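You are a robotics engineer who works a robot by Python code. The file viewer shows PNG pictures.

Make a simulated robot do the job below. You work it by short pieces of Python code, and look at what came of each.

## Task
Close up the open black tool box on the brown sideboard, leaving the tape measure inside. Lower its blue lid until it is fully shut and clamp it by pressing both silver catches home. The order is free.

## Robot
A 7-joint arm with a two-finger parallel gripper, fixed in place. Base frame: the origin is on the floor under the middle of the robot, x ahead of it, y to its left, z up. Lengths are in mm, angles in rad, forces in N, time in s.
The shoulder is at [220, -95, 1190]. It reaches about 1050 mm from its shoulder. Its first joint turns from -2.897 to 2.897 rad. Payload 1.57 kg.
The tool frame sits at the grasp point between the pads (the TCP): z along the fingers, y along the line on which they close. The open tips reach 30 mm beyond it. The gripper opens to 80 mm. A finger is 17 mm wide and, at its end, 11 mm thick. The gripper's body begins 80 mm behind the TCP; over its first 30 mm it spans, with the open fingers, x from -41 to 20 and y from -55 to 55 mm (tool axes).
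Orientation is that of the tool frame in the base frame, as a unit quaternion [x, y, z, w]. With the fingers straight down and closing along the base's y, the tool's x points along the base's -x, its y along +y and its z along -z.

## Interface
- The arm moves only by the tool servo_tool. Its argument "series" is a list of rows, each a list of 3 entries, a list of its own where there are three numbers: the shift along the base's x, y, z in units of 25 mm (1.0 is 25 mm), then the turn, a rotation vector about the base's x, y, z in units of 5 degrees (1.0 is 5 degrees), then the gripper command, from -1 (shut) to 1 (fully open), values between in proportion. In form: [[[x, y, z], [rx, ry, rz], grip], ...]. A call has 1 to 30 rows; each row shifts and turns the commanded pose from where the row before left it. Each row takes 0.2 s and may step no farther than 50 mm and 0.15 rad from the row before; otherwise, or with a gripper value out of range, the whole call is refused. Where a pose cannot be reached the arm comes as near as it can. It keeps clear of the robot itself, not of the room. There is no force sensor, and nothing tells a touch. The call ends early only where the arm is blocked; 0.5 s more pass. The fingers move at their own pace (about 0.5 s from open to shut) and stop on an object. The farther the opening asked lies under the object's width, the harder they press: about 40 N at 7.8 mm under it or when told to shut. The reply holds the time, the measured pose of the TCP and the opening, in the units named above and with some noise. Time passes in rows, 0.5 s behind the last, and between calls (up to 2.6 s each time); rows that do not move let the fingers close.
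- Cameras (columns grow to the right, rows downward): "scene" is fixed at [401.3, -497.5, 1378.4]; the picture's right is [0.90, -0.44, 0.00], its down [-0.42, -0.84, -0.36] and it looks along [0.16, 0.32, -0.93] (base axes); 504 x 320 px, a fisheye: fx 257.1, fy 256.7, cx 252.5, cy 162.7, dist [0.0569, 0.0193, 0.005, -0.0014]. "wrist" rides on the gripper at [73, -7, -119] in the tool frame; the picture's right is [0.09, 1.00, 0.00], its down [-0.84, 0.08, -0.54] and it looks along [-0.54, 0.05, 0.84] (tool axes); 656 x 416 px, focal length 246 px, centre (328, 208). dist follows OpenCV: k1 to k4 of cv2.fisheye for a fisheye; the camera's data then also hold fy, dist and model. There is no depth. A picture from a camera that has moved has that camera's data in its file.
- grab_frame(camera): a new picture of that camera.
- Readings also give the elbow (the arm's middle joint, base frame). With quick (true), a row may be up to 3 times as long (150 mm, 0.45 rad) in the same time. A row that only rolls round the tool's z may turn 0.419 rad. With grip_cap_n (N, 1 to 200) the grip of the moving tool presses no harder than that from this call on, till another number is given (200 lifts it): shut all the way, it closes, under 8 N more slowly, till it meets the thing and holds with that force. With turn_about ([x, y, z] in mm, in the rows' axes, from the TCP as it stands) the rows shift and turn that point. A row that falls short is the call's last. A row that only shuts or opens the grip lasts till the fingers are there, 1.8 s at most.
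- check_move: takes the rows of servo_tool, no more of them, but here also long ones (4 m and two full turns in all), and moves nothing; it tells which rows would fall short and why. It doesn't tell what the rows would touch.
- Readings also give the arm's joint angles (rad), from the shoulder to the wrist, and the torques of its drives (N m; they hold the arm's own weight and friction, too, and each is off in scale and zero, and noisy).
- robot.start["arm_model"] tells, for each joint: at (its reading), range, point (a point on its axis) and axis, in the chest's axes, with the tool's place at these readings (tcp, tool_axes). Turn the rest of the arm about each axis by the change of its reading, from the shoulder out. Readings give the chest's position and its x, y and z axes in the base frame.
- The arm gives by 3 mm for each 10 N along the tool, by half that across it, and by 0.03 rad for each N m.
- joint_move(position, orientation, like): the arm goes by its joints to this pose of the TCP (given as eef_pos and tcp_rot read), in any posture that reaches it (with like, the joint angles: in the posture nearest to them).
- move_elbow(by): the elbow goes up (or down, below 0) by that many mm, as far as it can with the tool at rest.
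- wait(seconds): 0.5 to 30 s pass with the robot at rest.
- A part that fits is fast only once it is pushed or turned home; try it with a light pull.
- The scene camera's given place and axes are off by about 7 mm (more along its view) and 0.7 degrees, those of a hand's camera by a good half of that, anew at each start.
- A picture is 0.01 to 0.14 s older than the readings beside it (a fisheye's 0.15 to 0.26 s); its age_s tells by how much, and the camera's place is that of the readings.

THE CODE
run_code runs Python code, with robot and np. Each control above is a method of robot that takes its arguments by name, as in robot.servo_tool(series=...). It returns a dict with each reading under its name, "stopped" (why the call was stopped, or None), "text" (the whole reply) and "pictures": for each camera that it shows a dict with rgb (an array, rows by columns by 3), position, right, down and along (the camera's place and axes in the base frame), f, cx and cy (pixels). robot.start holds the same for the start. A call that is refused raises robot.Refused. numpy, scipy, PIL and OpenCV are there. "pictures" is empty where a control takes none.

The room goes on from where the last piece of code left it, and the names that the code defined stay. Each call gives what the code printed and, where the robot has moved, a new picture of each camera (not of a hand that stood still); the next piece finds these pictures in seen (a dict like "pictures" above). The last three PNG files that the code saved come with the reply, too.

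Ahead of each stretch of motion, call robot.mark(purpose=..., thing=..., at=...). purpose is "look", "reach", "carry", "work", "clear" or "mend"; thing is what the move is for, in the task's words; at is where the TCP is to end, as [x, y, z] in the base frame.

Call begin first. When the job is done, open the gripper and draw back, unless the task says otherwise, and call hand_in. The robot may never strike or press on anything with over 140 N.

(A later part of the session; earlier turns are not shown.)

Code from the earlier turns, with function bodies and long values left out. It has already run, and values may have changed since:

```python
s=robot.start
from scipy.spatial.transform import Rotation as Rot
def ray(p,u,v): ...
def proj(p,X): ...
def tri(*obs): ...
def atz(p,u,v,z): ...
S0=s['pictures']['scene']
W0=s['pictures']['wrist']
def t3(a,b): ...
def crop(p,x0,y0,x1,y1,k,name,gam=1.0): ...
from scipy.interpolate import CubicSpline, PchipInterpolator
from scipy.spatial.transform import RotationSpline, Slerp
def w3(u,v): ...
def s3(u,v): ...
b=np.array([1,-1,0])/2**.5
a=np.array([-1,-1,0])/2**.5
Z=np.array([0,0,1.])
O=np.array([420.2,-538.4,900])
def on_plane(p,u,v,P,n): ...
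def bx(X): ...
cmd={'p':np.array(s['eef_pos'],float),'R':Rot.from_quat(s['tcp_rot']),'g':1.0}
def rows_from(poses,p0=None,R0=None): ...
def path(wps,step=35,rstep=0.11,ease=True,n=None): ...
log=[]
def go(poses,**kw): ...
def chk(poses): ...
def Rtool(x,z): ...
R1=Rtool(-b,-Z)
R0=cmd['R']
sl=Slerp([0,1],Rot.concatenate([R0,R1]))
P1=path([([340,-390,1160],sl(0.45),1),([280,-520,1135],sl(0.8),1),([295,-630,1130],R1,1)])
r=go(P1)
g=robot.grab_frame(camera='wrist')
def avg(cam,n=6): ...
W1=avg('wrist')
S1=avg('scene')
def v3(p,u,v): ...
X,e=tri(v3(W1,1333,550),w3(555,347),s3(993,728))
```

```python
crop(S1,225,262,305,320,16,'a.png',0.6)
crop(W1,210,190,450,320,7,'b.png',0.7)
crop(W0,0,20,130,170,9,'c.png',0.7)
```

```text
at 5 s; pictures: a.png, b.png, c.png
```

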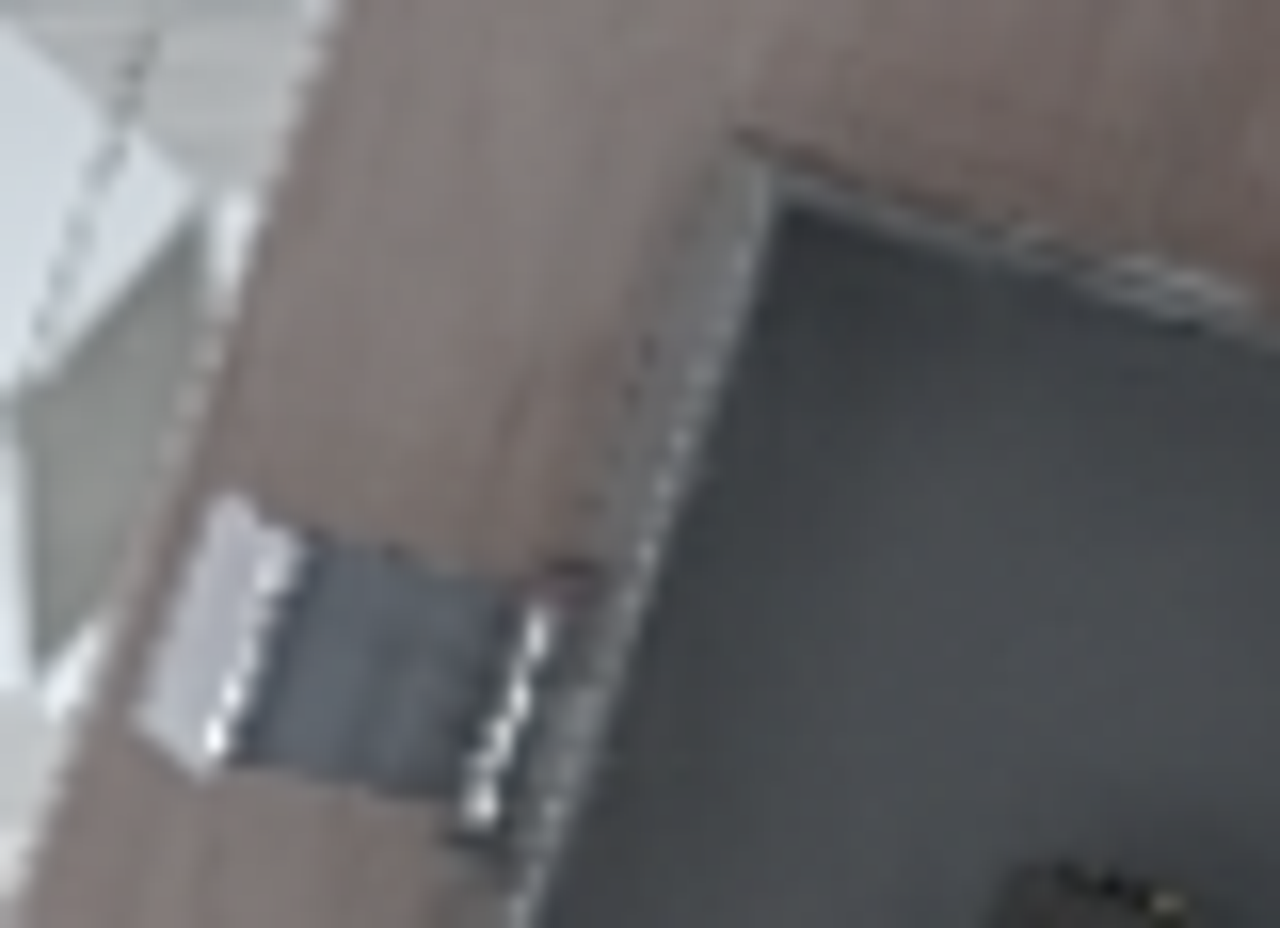

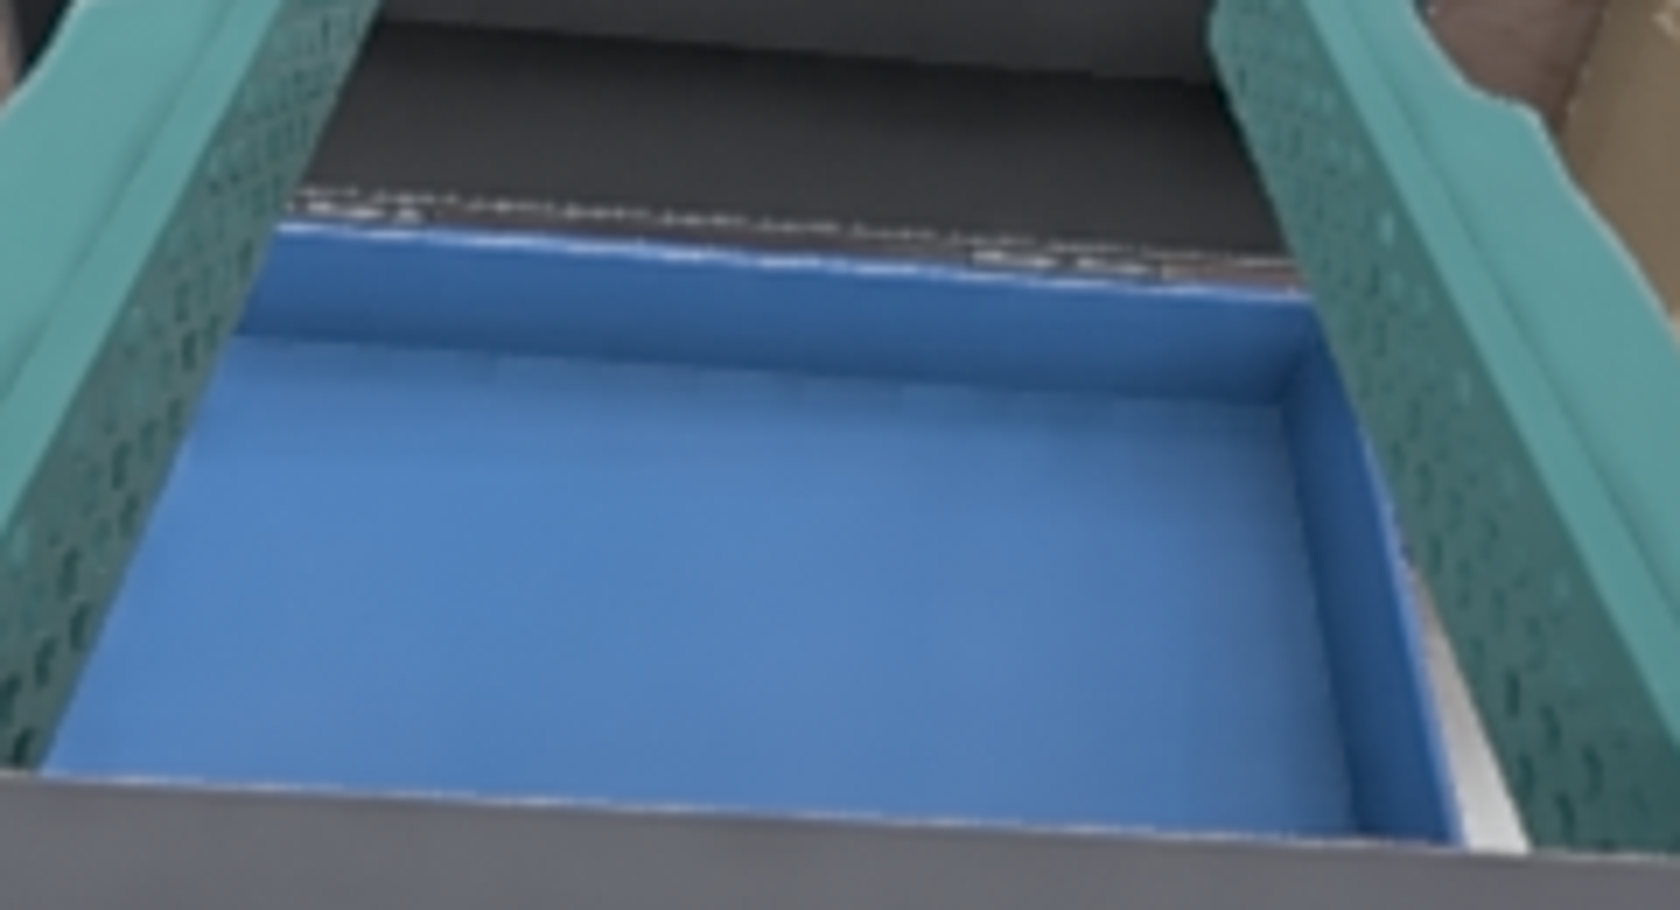

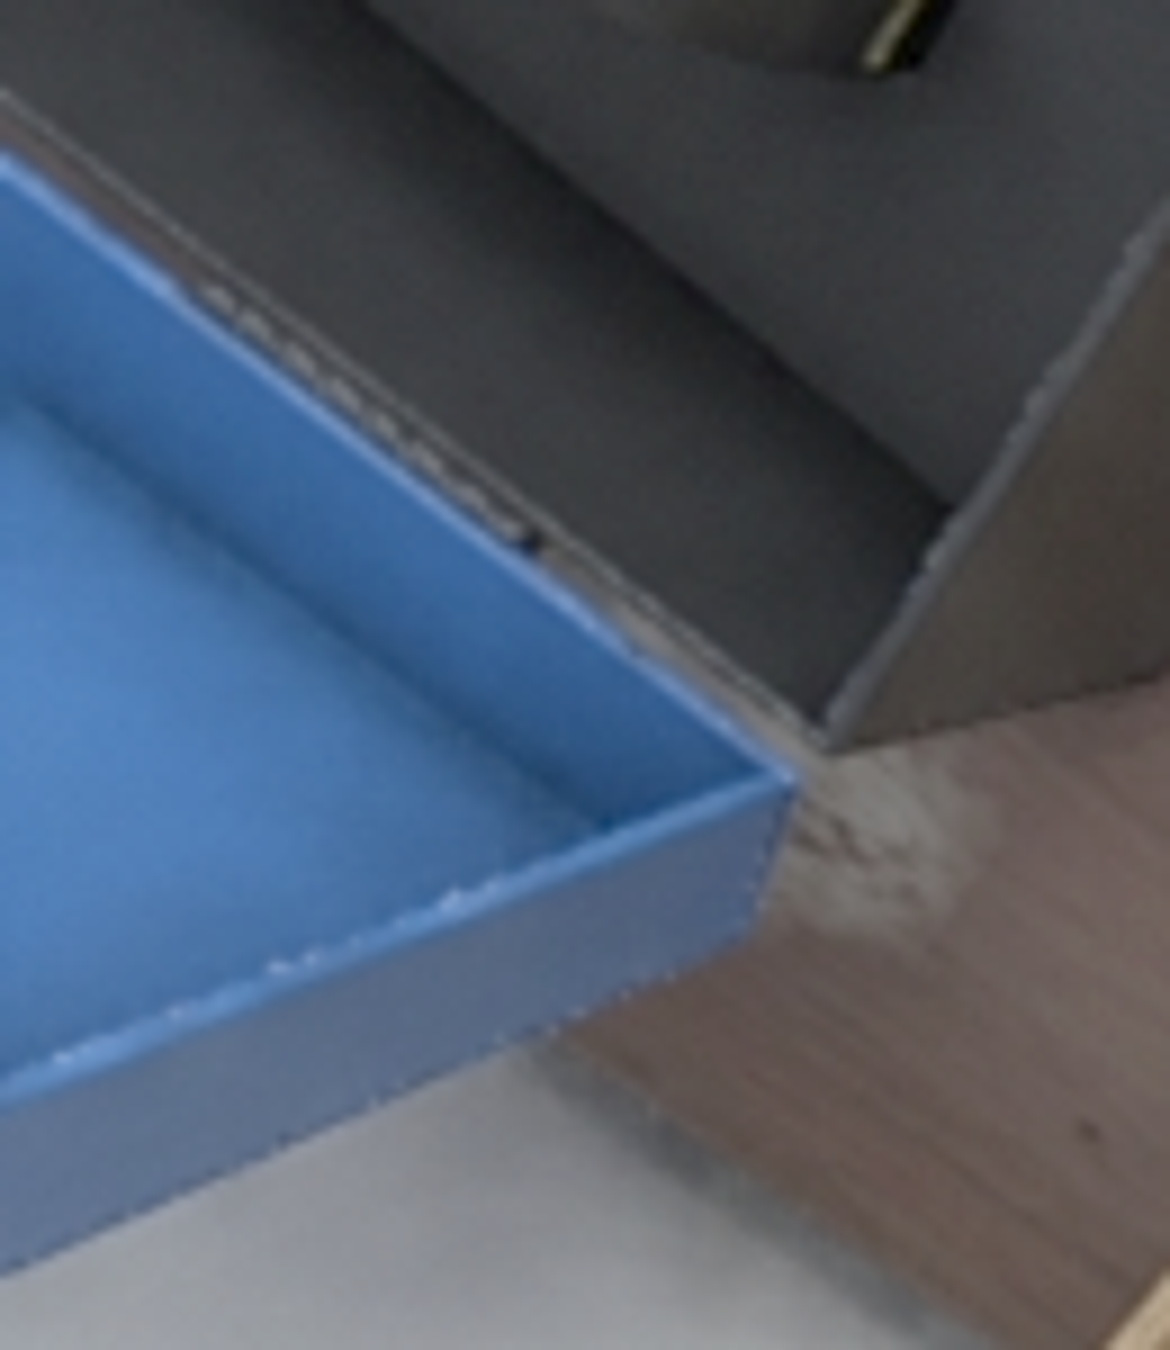

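```python
from scipy.optimize import least_squares
def px(x0,y0,k,U,V): return (x0+(U+.5)/k-.5,y0+(V+.5)/k-.5)
def corr(p,d):
    q=dict(p);M=np.stack([p['right'],p['down'],p['along']],1)
    U,_,Vt=np.linalg.svd(M);M=U@Vt
    M2=M@Rot.from_rotvec(d[3:]).as_matrix()
    q['position']=np.array(p['position'])+M@d[:3];q['right'],q['down'],q['along']=M2.T;return q
names=['Ox','Oy','Oz','yaw','L','D','H','hb','hz','th','T','c1','c2','cw','pb','pz','kb','kz','tb','tz']
x0=dict(Ox=419,Oy=-539,Oz=896,yaw=0,L=333,D=164,H=90,hb=3,hz=0,th=1.83,T=50,c1=72,c2=262,cw=32,pb=-7,pz=-25,kb=-50,kz=-5,tb=-40,tz=10)
def frame(m):
    Rz=Rot.from_rotvec([0,0,m['yaw']]);return np.array([m['Ox'],m['Oy'],m['Oz']]),Rz.apply(np.array([-1,-1,0])/2**.5),Rz.apply(np.array([1,-1,0])/2**.5)
def B(m,A,Bb,z):
    o,aa,bb=frame(m);return o+A*aa+Bb*bb+z*Z
def Ld(m,A,Bb,z,th=None):
    th=m['th'] if th is None else th
    hb=m['D']+m['hb'];db=Bb-hb;dz=z-m['hz'];c,s_=np.cos(th),np.sin(th)
    return B(m,A,hb+c*db+s_*dz,m['hz']-s_*db+c*dz)
cams={'S':S1,'W0':W0,'W1':W1}
PT=[('S',px(225,262,16,762,172),lambda m:B(m,0,0,0)),('S',px(225,262,16,738,133),lambda m:B(m,0,0,-m['H'])),
('S',px(340,270,9,143,228),lambda m:B(m,0,m['D'],0)),('S',px(340,270,9,178,245),lambda m:Ld(m,0,m['D'],0)),('S',px(340,270,9,815,410),lambda m:Ld(m,0,0,0)),
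('W0',px(0,0,6,852,160),lambda m:B(m,0,0,0)),('W0',px(0,0,6,1046,182),lambda m:B(m,0,0,-m['H'])),('W0',px(0,20,9,828,755),lambda m:B(m,0,m['D'],0)),('W0',px(0,0,6,772,570),lambda m:B(m,0,m['D'],-m['H'])),
('W0',px(0,20,9,800,782),lambda m:Ld(m,0,m['D'],0)),('W0',px(0,20,9,752,937),lambda m:Ld(m,0,m['D'],m['T'])),
('W1',px(185,70,12,138,572),lambda m:B(m,m['L'],0,0)),('W1',px(185,70,12,425,412),lambda m:B(m,m['L'],0,-m['H'])),('W1',px(340,80,12,1095,712),lambda m:B(m,0,0,0)),('W1',px(340,80,12,868,515),lambda m:B(m,0,0,-m['H'])),
('W1',px(210,190,7,1280,403),lambda m:Ld(m,3,m['D']-3,m['T']-3))]
def cat(c,sg,k): return lambda m:B(m,m[c]+sg*m['cw']/2,m[k+'b'],m[k+'z'])
for cam,cr,c,pts in [('W1',(340,80,12),'c1',[(685,203),(430,178),(690,328),(432,305),(590,552),(347,530)]),('W1',(185,70,12),'c2',[(928,158),(660,128),(897,278),(622,250),(955,525),(698,508)]),('S',(225,262,16),'c1',[(228,490),(135,715),(305,545),(212,778),(541,600),(477,827)])]:
    for (U,V),(sg,k) in zip(pts,[(-1,'k'),(1,'k'),(-1,'t'),(1,'t'),(-1,'p'),(1,'p')]): PT.append((cam,px(*cr,U,V),cat(c,sg,k)))
LN=[('S',px(340,270,9,1000,443),lambda m:(Ld(m,0,0,0),Ld(m,0,0,50))),('W0',px(0,20,9,0,1108),lambda m:(Ld(m,0,150,0),Ld(m,0,50,0))),('W0',px(0,20,9,0,1277),lambda m:(Ld(m,0,150,m['T']),Ld(m,0,50,m['T']))),
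('W0',px(0,20,9,0,148),lambda m:(Ld(m,0,m['D'],0),Ld(m,150,m['D'],0))),
('W1',px(210,190,7,320,195),lambda m:(B(m,0,m['D']-1.5,0),B(m,300,m['D']-1.5,0))),('W1',px(210,190,7,1270,262),lambda m:(B(m,0,m['D']-1.5,0),B(m,300,m['D']-1.5,0))),
('W1',px(210,190,7,290,232),lambda m:(Ld(m,0,m['D']-1.5,0),Ld(m,300,m['D']-1.5,0))),('W1',px(210,190,7,1300,297),lambda m:(Ld(m,0,m['D']-1.5,0),Ld(m,300,m['D']-1.5,0))),
('W1',px(210,190,7,1465,845),lambda m:(Ld(m,0,150,0),Ld(m,0,50,0))),('W1',px(210,190,7,1352,830),lambda m:(Ld(m,3,150,m['T']-3),Ld(m,3,50,m['T']-3)))]
k3=lambda U,V:px(0,0,3,U,V)
TIE=[[('W1',k3(1394,624)),('W0',k3(483,382)),('S',k3(1030,718))],[('W1',k3(1333,550)),('W0',k3(555,347)),('S',k3(993,728))],[('W1',k3(1641,365)),('W0',k3(843,379)),('S',k3(873,505))],
[('W1',k3(1660,268)),('W0',k3(975,392)),('S',k3(838,455))],[('W1',k3(1317,231)),('W0',k3(760,130)),('S',k3(757,697))],[('W0',k3(318,580)),('S',k3(1303,800))],[('W0',k3(1225,785)),('S',k3(963,87))],[('W0',k3(362,437)),('S',k3(1168,855))],[('W0',k3(1130,697)),('S',k3(966,181))]]
def unpack(x):
    m=dict(zip(names,x));n=len(names);ds=x[n:n+6];dw=x[n+6:n+12]
    return m,{k:corr(v,ds if k.startswith('S') else dw) for k,v in cams.items()},ds,dw
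def res(x):
    m,C,ds,dw=unpack(x);r=[]
    for c,uv,f in PT: r+=list((proj(C[c],f(m))[0]-uv)/0.5)
    for c,uv,f in LN:
        p,q=proj(C[c],np.array(f(m)));d=(q-p)/np.linalg.norm(q-p);w=np.array(uv)-p;r.append((d[0]*w[1]-d[1]*w[0])/0.5)
    for t in TIE:
        A=np.zeros((3,3));bb=np.zeros(3)
        for c,uv in t:
            o,d=ray(C[c],*uv);M=np.eye(3)-np.outer(d,d);A+=M;bb+=M@o
        X=np.linalg.solve(A,bb)
        for c,uv in t: r+=list((proj(C[c],X)[0]-uv)/0.8)
    r+=list(ds/np.array([4,4,6,.008,.008,.008]))+list(dw/np.array([2,2,3,.005,.005,.005]))+[m['hz']/2,(m['hb']-3)/3]
    return np.array(r)
sol=least_squares(res,np.r_[[x0[k] for k in names],np.zeros(12)],loss='soft_l1',x_scale='jac')
m,C,ds,dw=unpack(sol.x);sd=np.sqrt(np.diag(np.linalg.inv(sol.jac.T@sol.jac)))
print({k:(round(v,3),round(e,2)) for (k,v),e in zip(m.items(),sd)});print(ds.round(3),dw.round(3));print(res(sol.x).round(1))
for nm,uv in [('sponge',k3(400,390)),('board corner',k3(93,140)),('board back corner',k3(378,745)),('board front',k3(1000,230))]: print(nm,bx(atz(C['W1'],*uv,m['Oz']-m['H'])))
```

```text
{'Ox': (np.float64(420.423), np.float64(2.79)), 'Oy': (np.float64(-535.167), np.float64(2.69)), 'Oz': (np.float64(893.523), np.float64(4.03)), 'yaw': (np.float64(-0.001), np.float64(0.0)), 'L': (np.float64(335.905), np.float64(2.15)), 'D': (np.float64(165.997), np.float64(1.34)), 'H': (np.float64(93.079), np.float64(1.26)), 'hb': (np.float64(4.083), np.float64(0.41)), 'hz': (np.float64(-1.668), np.float64(1.05)), 'th': (np.float64(1.836), np.float64(0.01)), 'T': (np.float64(51.863), np.float64(1.27)), 'c1': (np.float64(73.662), np.float64(0.73)), 'c2': (np.float64(262.659), np.float64(1.8)), 'cw': (np.float64(30.341), np.float64(0.5)), 'pb': (np.float64(-6.922), np.float64(0.84)), 'pz':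 (np.float64(-26.398), np.float64(3.06)), 'kb': (np.float64(-48.776), np.float64(0.71)), 'kz': (np.float64(-21.759), np.float64(3.07)), 'tb': (np.float64(-38.034), np.float64(0.73)), 'tz': (np.float64(-4.872), np.float64(2.79))}
[-3.700e-02 -4.620e+00 -5.668e+00  3.000e-03 -6.000e-03  4.000e-03] [-2.760e-01 -5.730e-01  1.141e+00 -1.000e-03  8.000e-03  4.000e-03]
[ 1.5 -0.4 -1.4 -0.2  0.6  0.7 -0.1 -1.3  0.2  0.3 -0.2 -0.4  0.3  0.6
 -0.2 -0.4  0.   0.4  0.8 -0.6 -0.6 -0.5 -0.3 -0.7  0.4  0.7 -0.3 -0.1
  0.4  0.7 -0.6  0.9 -1.  -0.  -0.5 -0.2  0.2 -0.2  0.1 -0.7  0.1  0.
  1.4 -0.1 -0.3 -0.1 -0.4  0.3  0.2  0.6  0.1  0.6 -0.5  0.6  0.9 -0.5
 -1.  -0.2  0.3  1.  -0.7 -0.9  0.3  0.3  1.4 -0.7 -0.6  0.1  0.6 -0.
 -0.1  0.8 -0.7 -0.2 -1.8  0.2 -0.7  0.9  0.4  0.2  0.5  0.3 -0.2  0.6
 -0.2  1.   0.5  0.5 -1.   0.2  0.6 -0.1  0.2  0.9 -0.5  0.9  0.2  0.1
  0.2  0.   0.   0.2  0.2 -0.4 -0.   0.3  0.   0.2 -0.   0.2 -0.2  0.1
 -0.4 -2.8  1.5 -1.8 -0.  -0.2  0.2 -0.1 -0.   0.  -0.   0.  -0.  -1.2
 -0.9  0.4 -0.8  0.5 -0.1 -0.3  0.4 -0.2  1.6  0.7 -0.8  0.4]
sponge [495.5  55.6 -99.6]
board corner [608.  -59.8 -99.6]
board back corner [608.2 350.4 -99.6]
board front [145.7 -62.  -99.6]
at 5 s; pictures: none, as the robot has not moved
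```

```python
O,a,b=frame(m)
def W(A,Bb,z): return O+A*a+Bb*b+z*Z
def Rps(psi,sg):
    p=np.radians(psi);return Rtool(sg*a,np.cos(p)*b-np.sin(p)*Z)
def dv(psi): p=np.radians(psi);return np.array([np.cos(p),-np.sin(p)])
def ev(psi): p=np.radians(psi);return np.array([np.sin(p),np.cos(p)])
def lid2(th,Bb,z):
    X=bx(Ld(m,0,Bb,z,np.radians(th)));return X[1:]
print(lid2(105.2,0,0),lid2(105.2,0,m['T']))
for u,v in [(503,319),(460,319),(503,250),(503,160)]: print('wall seen at',bx(on_plane(C['S'],u,v,W(0,360,0),b)))
am=s['arm_model'];cp=np.array(s['chest position']);ca=np.array(s['chest axes']).T
def fk(q):
    R=np.eye(3);t=np.zeros(3);pts=[];axs=[]
    for i in range(7):
        p=np.array(am['point'][i]);ax=np.array(am['axis'][i]);ax=ax/np.linalg.norm(ax)
        pts.append(cp+ca@(R@p+t));axs.append(ca@R@ax)
        Ri=Rot.from_rotvec(ax*(q[i]-am['at'][i])).as_matrix();t=t+R@(p-Ri@p);R=R@Ri
    return cp+ca@(R@np.array(am['tcp'])+t),Rot.from_matrix(ca@R@np.array(am['tool_axes']).T),np.array(pts),np.array(axs)
def ik(q,p,R):
    q=np.array(q,float)
    for i in range(100):
        P,Q,pts,axs=fk(q);e=np.r_[(p-P)/300,(R*Q.inv()).as_rotvec()]
        if np.linalg.norm(e)<1e-5:break
        J=np.vstack([np.cross(axs,P-pts).T/300,axs.T]);dq=J.T@np.linalg.solve(J@J.T+1e-4*np.eye(6),e);q+=dq*min(1,0.1/np.abs(dq).max())
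    return q,np.linalg.norm(e)
q=log[-1]['joint angles'];print(fk(q)[0],log[-1]['eef_pos'])
for sg in (1,-1):
    ps=[]
    mid=(lid2(105,0,0)+lid2(105,0,52))/2
    ps.append((W(168,*(mid-65*dv(80))),Rps(80,sg),1))
    for th,psi in [(105,80),(80,70),(55,52),(30,38),(5,30)]:
        mid=(lid2(th,0,0)+lid2(th,0,52))/2;ps.append((W(168,*(mid-5*dv(psi))),Rps(psi,sg),1))
    ps+=[(W(74,-70,-25),Rps(15,sg),-1),(W(74,-40,5),Rps(15,sg),-1),(W(263,-70,-25),Rps(15,sg),-1),(W(263,-40,5),Rps(15,sg),-1)]
    print('sg',sg);chk(ps);qq=q
    for p,R,_ in ps:
        qq,e=ik(qq,p,R);pts=fk(qq)[2];print(qq.round(2),round(e,4),'elbow',pts[3].round(),'wrist',pts[5].round())
```

```text
[216.3 162. ] [266.3 148.4]
wall seen at [-12.1 360.  164.2]
wall seen at [  1.7 360.   68.1]
wall seen at [-122.9  360.   149.5]
wall seen at [-291.5  360.   152.9]
[ 293.5401163  -628.14235816 1134.32058525] [293.5, -629.2, 1133.4]
sg 1
every row is in reach
[ 1.23  0.86 -0.07  1.11 -0.17  1.21 -2.47] 0.0 elbow [ 335. -431. 1443.] wrist [ 436. -789. 1335.]
[ 1.23  0.94 -0.06  1.11 -0.14  1.11 -2.44] 0.0 elbow [ 343. -448. 1414.] wrist [ 443. -796. 1275.]
[ 1.38  0.71  0.06  1.54  0.07  0.7  -2.5 ] 0.0 elbow [ 281. -403. 1492.] wrist [ 364. -717. 1280.]
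[ 1.97  0.7   0.64  1.95  0.43  0.12 -2.82] 0.0 elbow [ 126. -385. 1501.] wrist [ 269. -621. 1228.]
[ 2.43  1.07  1.05  2.16  0.3  -0.28 -2.91] 0.0 elbow [ -54. -377. 1378.] wrist [ 199. -551. 1142.]
[ 2.59  1.4   1.06  2.2   0.08 -0.39 -2.99] 0.0 elbow [-130. -350. 1242.] wrist [ 163. -515. 1049.]
[ 2.92  1.89  0.9   2.35 -0.39 -0.45 -3.14] 0.0 elbow [-168. -214. 1029.] wrist [ 165. -384.  927.]
[ 2.82  1.84  0.98  2.36 -0.27 -0.54 -3.1 ] 0.0 elbow [-160. -259. 1052.] wrist [ 186. -405.  957.]
[ 2.95  1.87  1.15  1.94 -0.49  0.11 -3.18] 0.0 elbow [-174. -211. 1043.] wrist [  31. -518.  927.]
[ 2.87  1.81  1.18  1.95 -0.44  0.04 -3.11] 0.0 elbow [-172. -244. 1071.] wrist [  52. -539.  957.]
sg -1
every row is in reach
[ 0.88  1.   -0.84  1.11  0.44  1.42  0.26] 0.0 elbow [ 438. -407. 1403.] wrist [ 436. -789. 1335.]
[ 0.89  1.07 -0.82  1.11  0.52  1.33  0.27] 0.0 elbow [ 446. -421. 1372.] wrist [ 443. -796. 1275.]
[ 0.87  0.84 -0.76  1.55  0.77  1.01  0.04] 0.0 elbow [ 422. -376. 1456.] wrist [ 364. -717. 1280.]
[ 1.08  0.66 -0.52  1.95  1.41  0.79 -0.67] 0.0 elbow [ 342. -365. 1510.] wrist [ 269. -621. 1228.]
[ 1.26  0.74 -0.43  2.16  1.78  1.13 -1.38] 0.0 elbow [ 302. -404. 1486.] wrist [ 199. -551. 1142.]
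[ 1.4   0.93 -0.34  2.2   1.8   1.46 -1.76] 0.0 elbow [ 269. -463. 1418.] wrist [ 163. -515. 1049.]
[ 1.66  1.24 -0.08  2.35  1.57  2.03 -2.55] 0.0 elbow [ 178. -517. 1290.] wrist [ 165. -384.  927.]
[ 1.58  1.15 -0.09  2.36  1.66  1.98 -2.44] 0.0 elbow [ 212. -508. 1329.] wrist [ 186. -405.  957.]
[ 1.73  1.23 -0.29  1.94  1.47  1.89 -2.05] 0.0 elbow [ 142. -510. 1298.] wrist [  31. -518.  927.]
[ 1.67  1.17 -0.31  1.95  1.53  1.85 -1.97] 0.0 elbow [ 169. -507. 1325.] wrist [  53. -539.  957.]
at 5 s; pictures: scene, wrist
```

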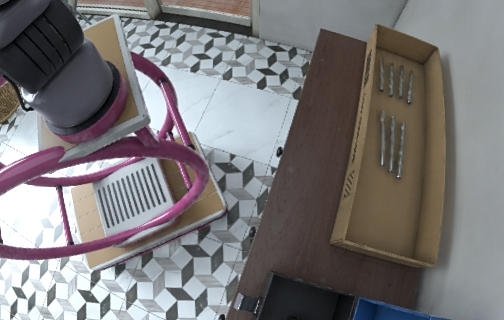

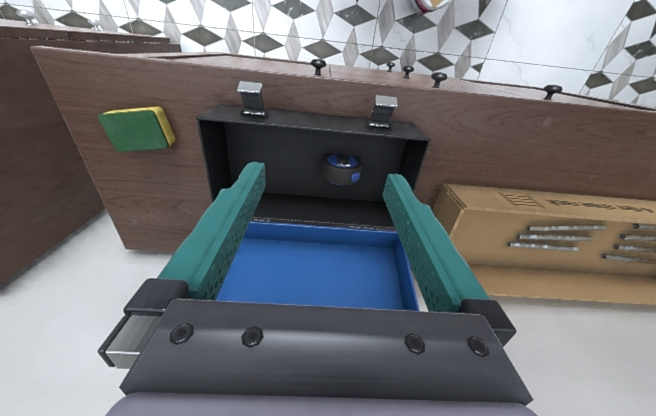

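```python
sg=-1
mid=(lid2(105.2,0,0)+lid2(105.2,0,m['T']))/2
pre=W(168,*(mid-68*dv(78)));print(pre,bx(pre))
P2=path([(pre,Rps(78,sg),1)],step=25,rstep=0.115)
print(len(P2))
robot.mark(purpose="reach",thing="blue lid of the tool box",at=[float(v) for v in pre.round()])
r=go(P2)
W2=avg('wrist');S2=avg('scene')
crop(W2,0,0,656,416,3,'w.png',0.8)
```

```text
[ 462.04572475 -814.62048364 1115.23686662] [168.  227.2 221.7]
17
t 8.3 pos [461.4, -814.9, 1117.4] box [168.7 226.9 223.9] err [ 0.7 -0.3  2.2] rerr [ 0.003  0.001 -0.003] w 80.3 stop None
  q [0.88, 0.956, -0.819, 1.162, 0.457, 1.363, 0.26] tau [0.81, -30.63, -7.36, -7.83, 0.47, -0.18, 0.13] elbow [433.7, -399.6, 1417.2]
at 8 s; pictures: scene, wrist, w.png
```

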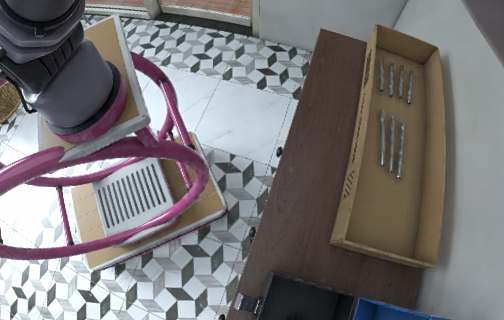

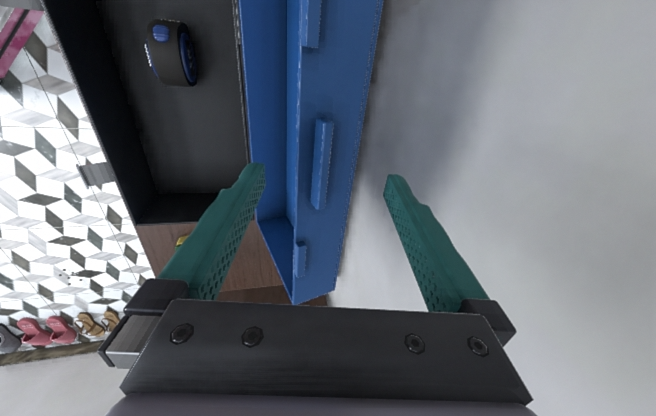

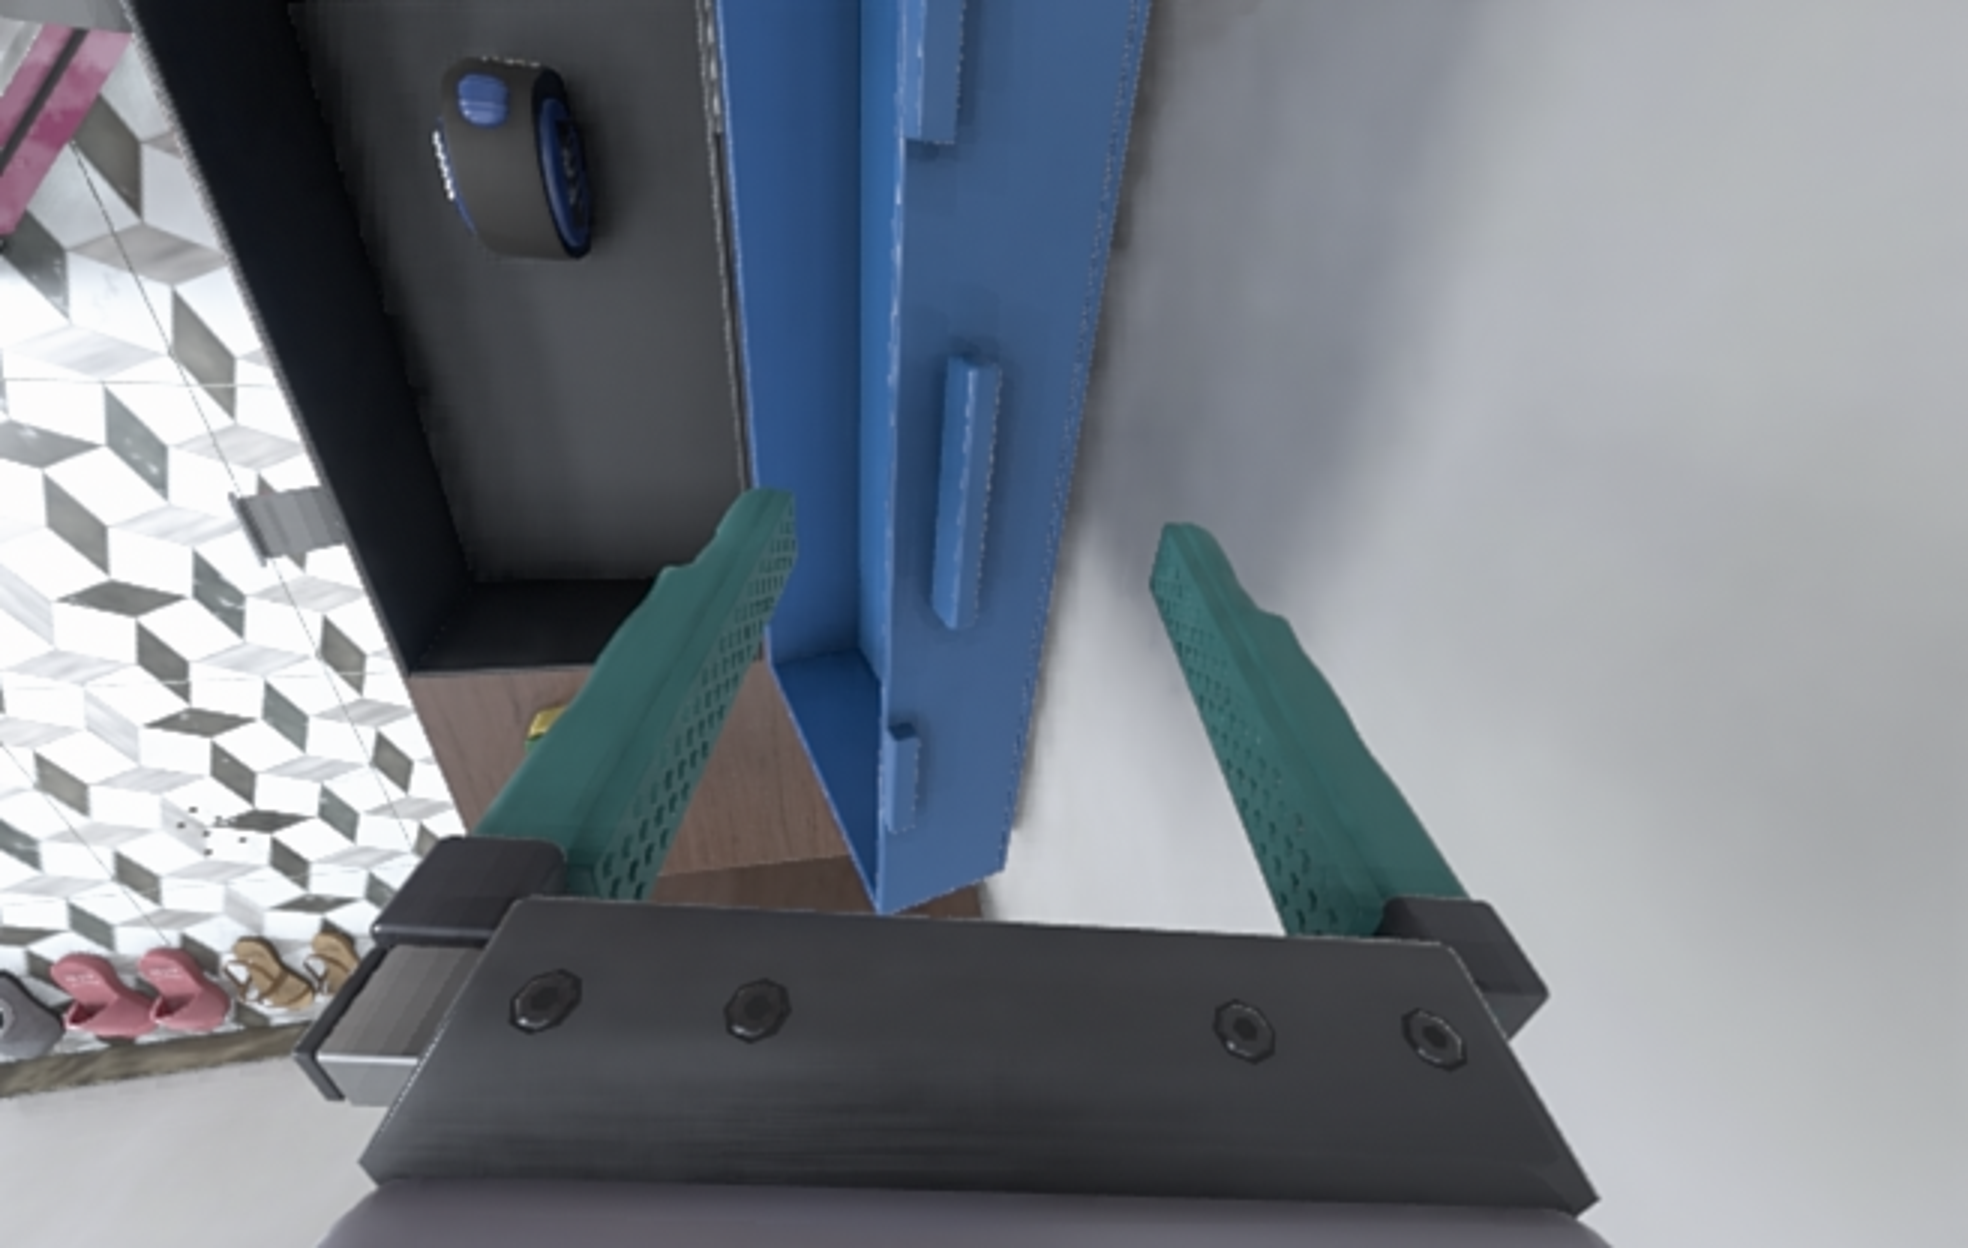

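```python
crop(W2,285,105,375,220,10,'a.png',0.8)
crop(W2,245,205,355,312,10,'b.png',0.8)
crop(W2,65,140,165,235,10,'c.png',0.7)
```

```text
at 8 s; pictures: a.png, b.png, c.png
```

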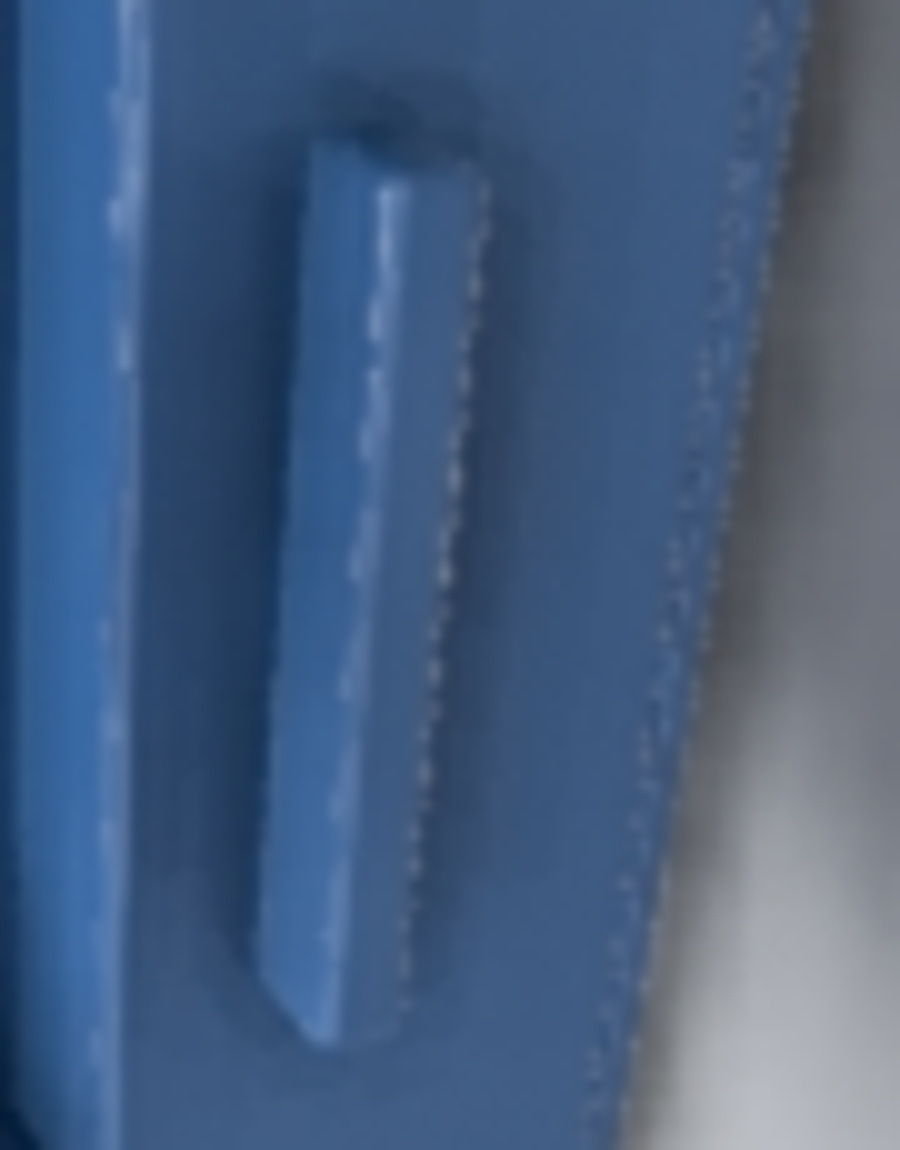

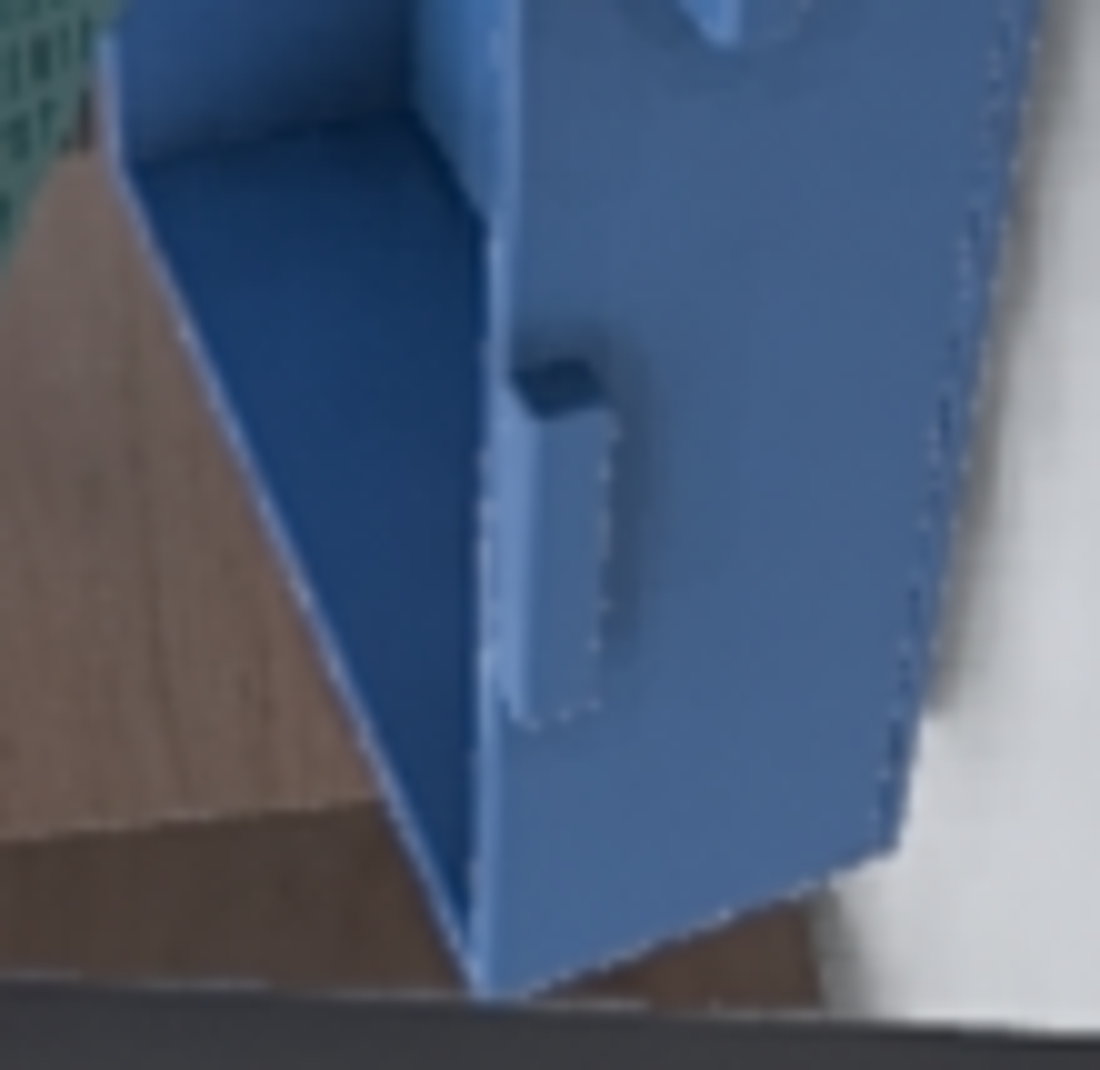

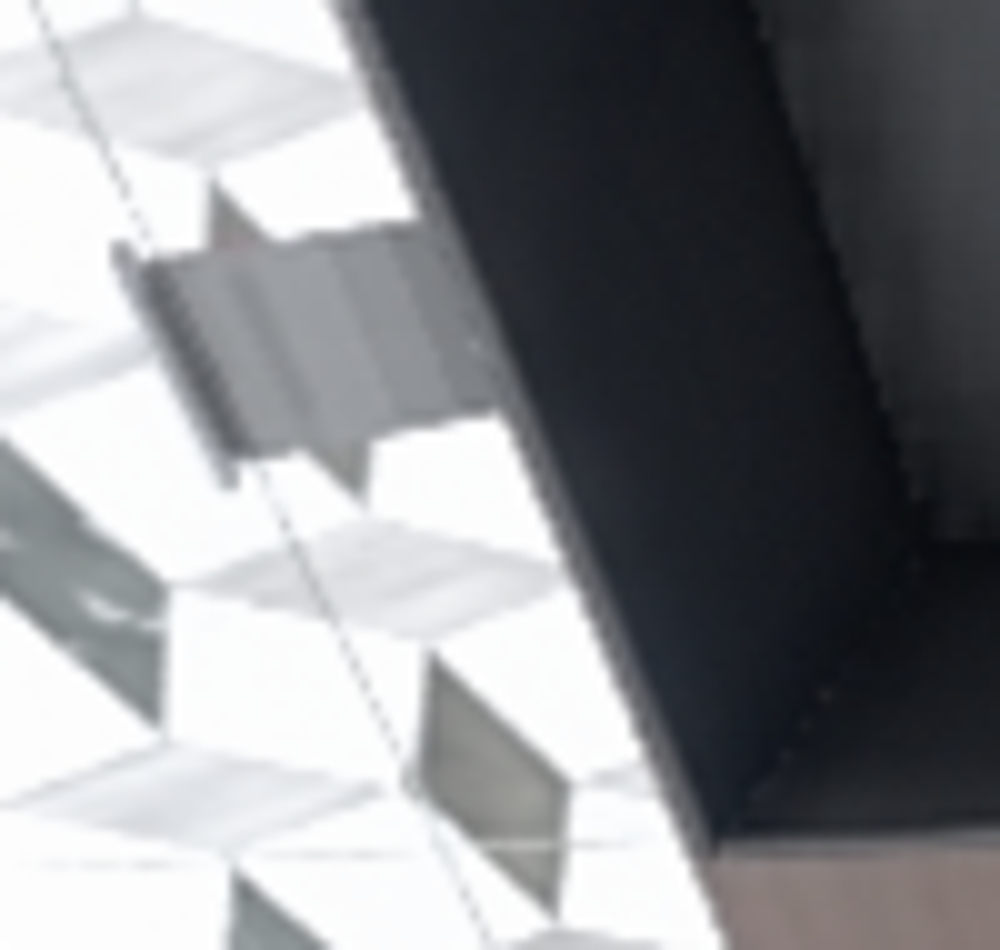

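```python
crop(W2,225,0,395,70,9,'d.png',0.8)
crop(W2,0,0,100,70,9,'e.png',0.7)
```

```text
at 8 s; pictures: d.png, e.png
```

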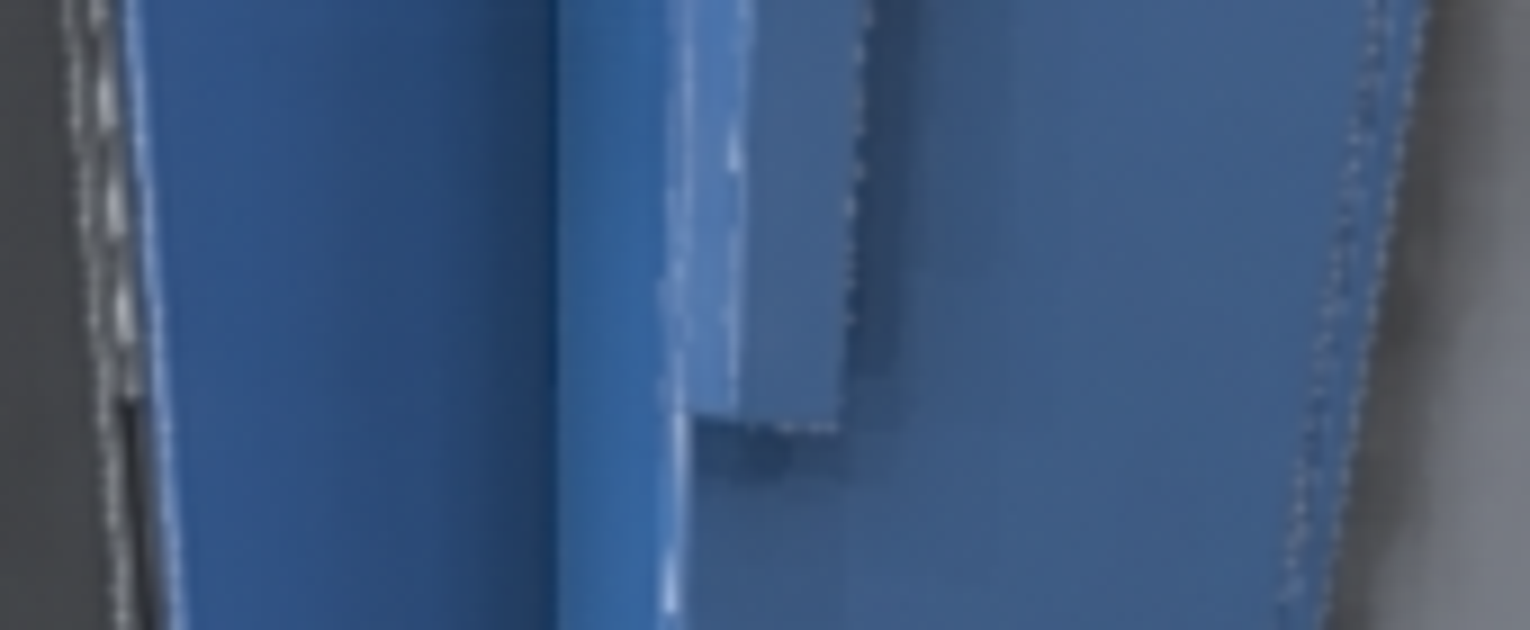

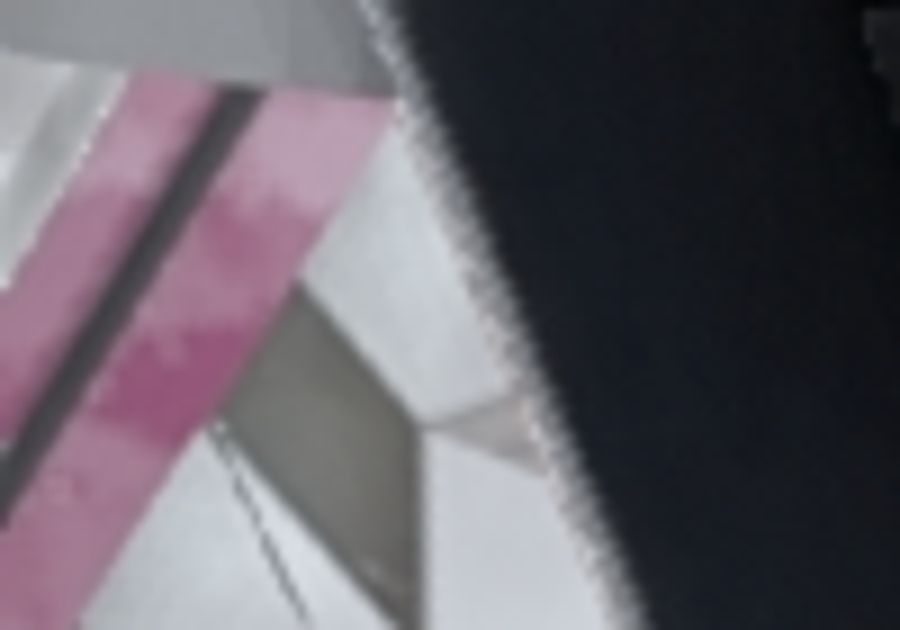

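```python
cams['W2']=W2
new=dict(gl=35,gp=14,g0=14,g1=22,kl=20,kp=7,k0=0,k1=8,fw=7,lb=-44,lz=-14)
names+= [k for k in new if k not in names]
cA=(285,105,10);cB=(245,205,10);cC=(65,140,10);cD=(225,0,9)
PT+=[('W2',px(*cB,478,1008),lambda m:Ld(m,m['L'],0,0)),('W2',px(*cB,898,850),lambda m:Ld(m,m['L'],0,m['T'])),('W2',px(*cB,112,172),lambda m:Ld(m,m['L'],m['D'],0)),('W2',px(*cB,410,115),lambda m:Ld(m,m['L']-3,m['D']-3,m['T']-3)),
('W2',px(*cC,695,858),lambda m:B(m,m['L'],0,0)),
('W2',px(*cA,312,140),lambda m:Ld(m,m['L']/2-m['gl'],0,m['g0'])),('W2',px(*cA,392,178),lambda m:Ld(m,m['L']/2-m['gl'],-m['gp'],m['g0'])),('W2',px(*cA,492,170),lambda m:Ld(m,m['L']/2-m['gl'],-m['gp'],m['g1'])),
('W2',px(*cA,255,978),lambda m:Ld(m,m['L']/2+m['gl'],0,m['g0'])),('W2',px(*cA,325,1055),lambda m:Ld(m,m['L']/2+m['gl'],-m['gp'],m['g0'])),('W2',px(*cA,405,1035),lambda m:Ld(m,m['L']/2+m['gl'],-m['gp'],m['g1'])),
('W2',px(*cB,510,375),lambda m:Ld(m,m['c2']-m['kl'],0,m['k0'])),('W2',px(*cB,540,420),lambda m:Ld(m,m['c2']-m['kl'],-m['kp'],m['k0'])),('W2',px(*cB,615,403),lambda m:Ld(m,m['c2']-m['kl'],-m['kp'],m['k1'])),
('W2',px(*cB,522,730),lambda m:Ld(m,m['c2']+m['kl'],-m['kp'],m['k0'])),('W2',px(*cB,600,707),lambda m:Ld(m,m['c2']+m['kl'],-m['kp'],m['k1'])),
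('W2',px(*cD,738,420),lambda m:Ld(m,m['c1']+m['kl'],-m['kp'],m['k0'])),('W2',px(*cD,843,432),lambda m:Ld(m,m['c1']+m['kl'],-m['kp'],m['k1'])),
('W2',px(*cC,110,243),cat('c2',-1,'t')),('W2',px(*cC,228,492),cat('c2',1,'t')),('W2',px(*cC,150,262),cat('c2',-1,'l')),('W2',px(*cC,245,460),cat('c2',1,'l'))]
LN+=[('W2',px(*cD,690,10),lambda m:(Ld(m,50,0,0),Ld(m,300,0,0))),('W2',px(*cA,135,500),lambda m:(Ld(m,50,0,0),Ld(m,300,0,0))),('W2',px(*cD,1428,10),lambda m:(Ld(m,50,0,m['T']),Ld(m,300,0,m['T']))),('W2',px(*cA,735,500),lambda m:(Ld(m,50,0,m['T']),Ld(m,300,0,m['T']))),
('W2',px(*cD,133,10),lambda m:(Ld(m,50,m['D']-1.5,0),Ld(m,300,m['D']-1.5,0))),('W2',px(*cD,68,10),lambda m:(B(m,50,m['D']-1.5,0),B(m,300,m['D']-1.5,0))),('W2',px(0,0,9,620,620),lambda m:(B(m,50,0,0),B(m,300,0,0))),('W2',px(*cC,330,5),lambda m:(B(m,50,0,0),B(m,300,0,0))),('W2',px(*cC,990,848),lambda m:(B(m,m['L'],0,0),B(m,m['L'],100,0)))]
# fingertips in W2's frame
r2=log[-1];Rt=Rot.from_quat(r2['tcp_rot']);Pt=np.array(r2['eef_pos'])
print('cam in tool',Rt.inv().apply(W2['position']-Pt))
for (U,V),sx,sy in [((793,490),1,-1),((797,555),-1,-1),((1165,523),1,1),((1150,583),-1,1)]:
    print(k3(U,V),proj(W2,Pt+Rt.apply([sx*8.5,sy*40.15,30])),proj(corr(W2,dw),Pt+Rt.apply([sx*8.5,sy*40.15,30])))
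crop(W2,225,150,425,220,8,'a.png',0.8)
def fit():
    global m,C,ds,dw,sol,O,a,b
    xx=np.r_[[m.get(k,new.get(k)) for k in names],ds,dw]
    sol=least_squares(lambda x:np.r_[res(x),(x[:len(names)]-xx[:len(names)])/200],xx,loss='soft_l1',x_scale='jac')
    m,C,ds,dw=unpack(sol.x);sd=np.sqrt(np.diag(np.linalg.inv(sol.jac.T@sol.jac)))
    print({k:(round(float(v),3 if k in('yaw','th') else 1),round(float(e),2)) for (k,v),e in zip(m.items(),sd)});print(ds.round(3),dw.round(4));rr=res(sol.x);print('rms',rr.std(),[(i,round(float(v),1)) for i,v in enumerate(rr) if abs(v)>2])
    O,a,b=frame(m)
fit()
```

```text
cam in tool [  74.10202845   -6.90624184 -118.41251287]
(264.0, 163.0) [[267.60356671 163.99337255]] [[265.27813137 164.43183712]]
(265.3333333333333, 184.66666666666666) [[268.58561551 187.23240444]] [[266.36581568 187.85043892]]
(388.0, 174.0) [[390.0093105  174.72270316]] [[388.6155265  174.92325222]]
(383.0, 194.0) [[384.41155179 196.8521445 ]] [[383.03341893 197.14437193]]
{'Ox': (420.5, 0.56), 'Oy': (-534.8, 0.6), 'Oz': (893.4, 3.21), 'yaw': (-0.002, 0.0), 'L': (337.5, 0.84), 'D': (167.6, 0.49), 'H': (93.4, 1.3), 'hb': (4.2, 0.39), 'hz': (1.0, 0.48), 'th': (1.838, 0.0), 'T': (53.5, 0.49), 'c1': (74.0, 0.43), 'c2': (263.1, 0.71), 'cw': (30.3, 0.42), 'pb': (-7.0, 0.66), 'pz': (-25.7, 2.19), 'kb': (-48.9, 0.52), 'kz': (-21.0, 1.94), 'tb': (-38.2, 0.45), 'tz': (-4.8, 1.05), 'gl': (34.6, 0.26), 'gp': (12.8, 0.62), 'g0': (12.8, 0.44), 'g1': (20.3, 0.57), 'kl': (19.6, 0.35), 'kp': (8.0, 0.66), 'k0': (0.3, 0.47), 'k1': (7.7, 0.5), 'fw': (7.0, 200.0), 'lb': (-40.1, 1.33), 'lz': (-13.7, 2.27)}
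[ 4.990e-01 -6.739e+00 -8.632e+00  3.000e-03 -7.000e-03  6.000e-03] [-0.7523 -1.7109 -0.2273 -0.0044  0.0095  0.0027]
rms 1.0451067192548353 [(20, -2.9), (31, 2.6), (75, -2.0), (79, -2.5), (104, 2.2), (105, 8.4), (126, -2.4), (166, -2.5)]
at 8 s; pictures: a.png
```

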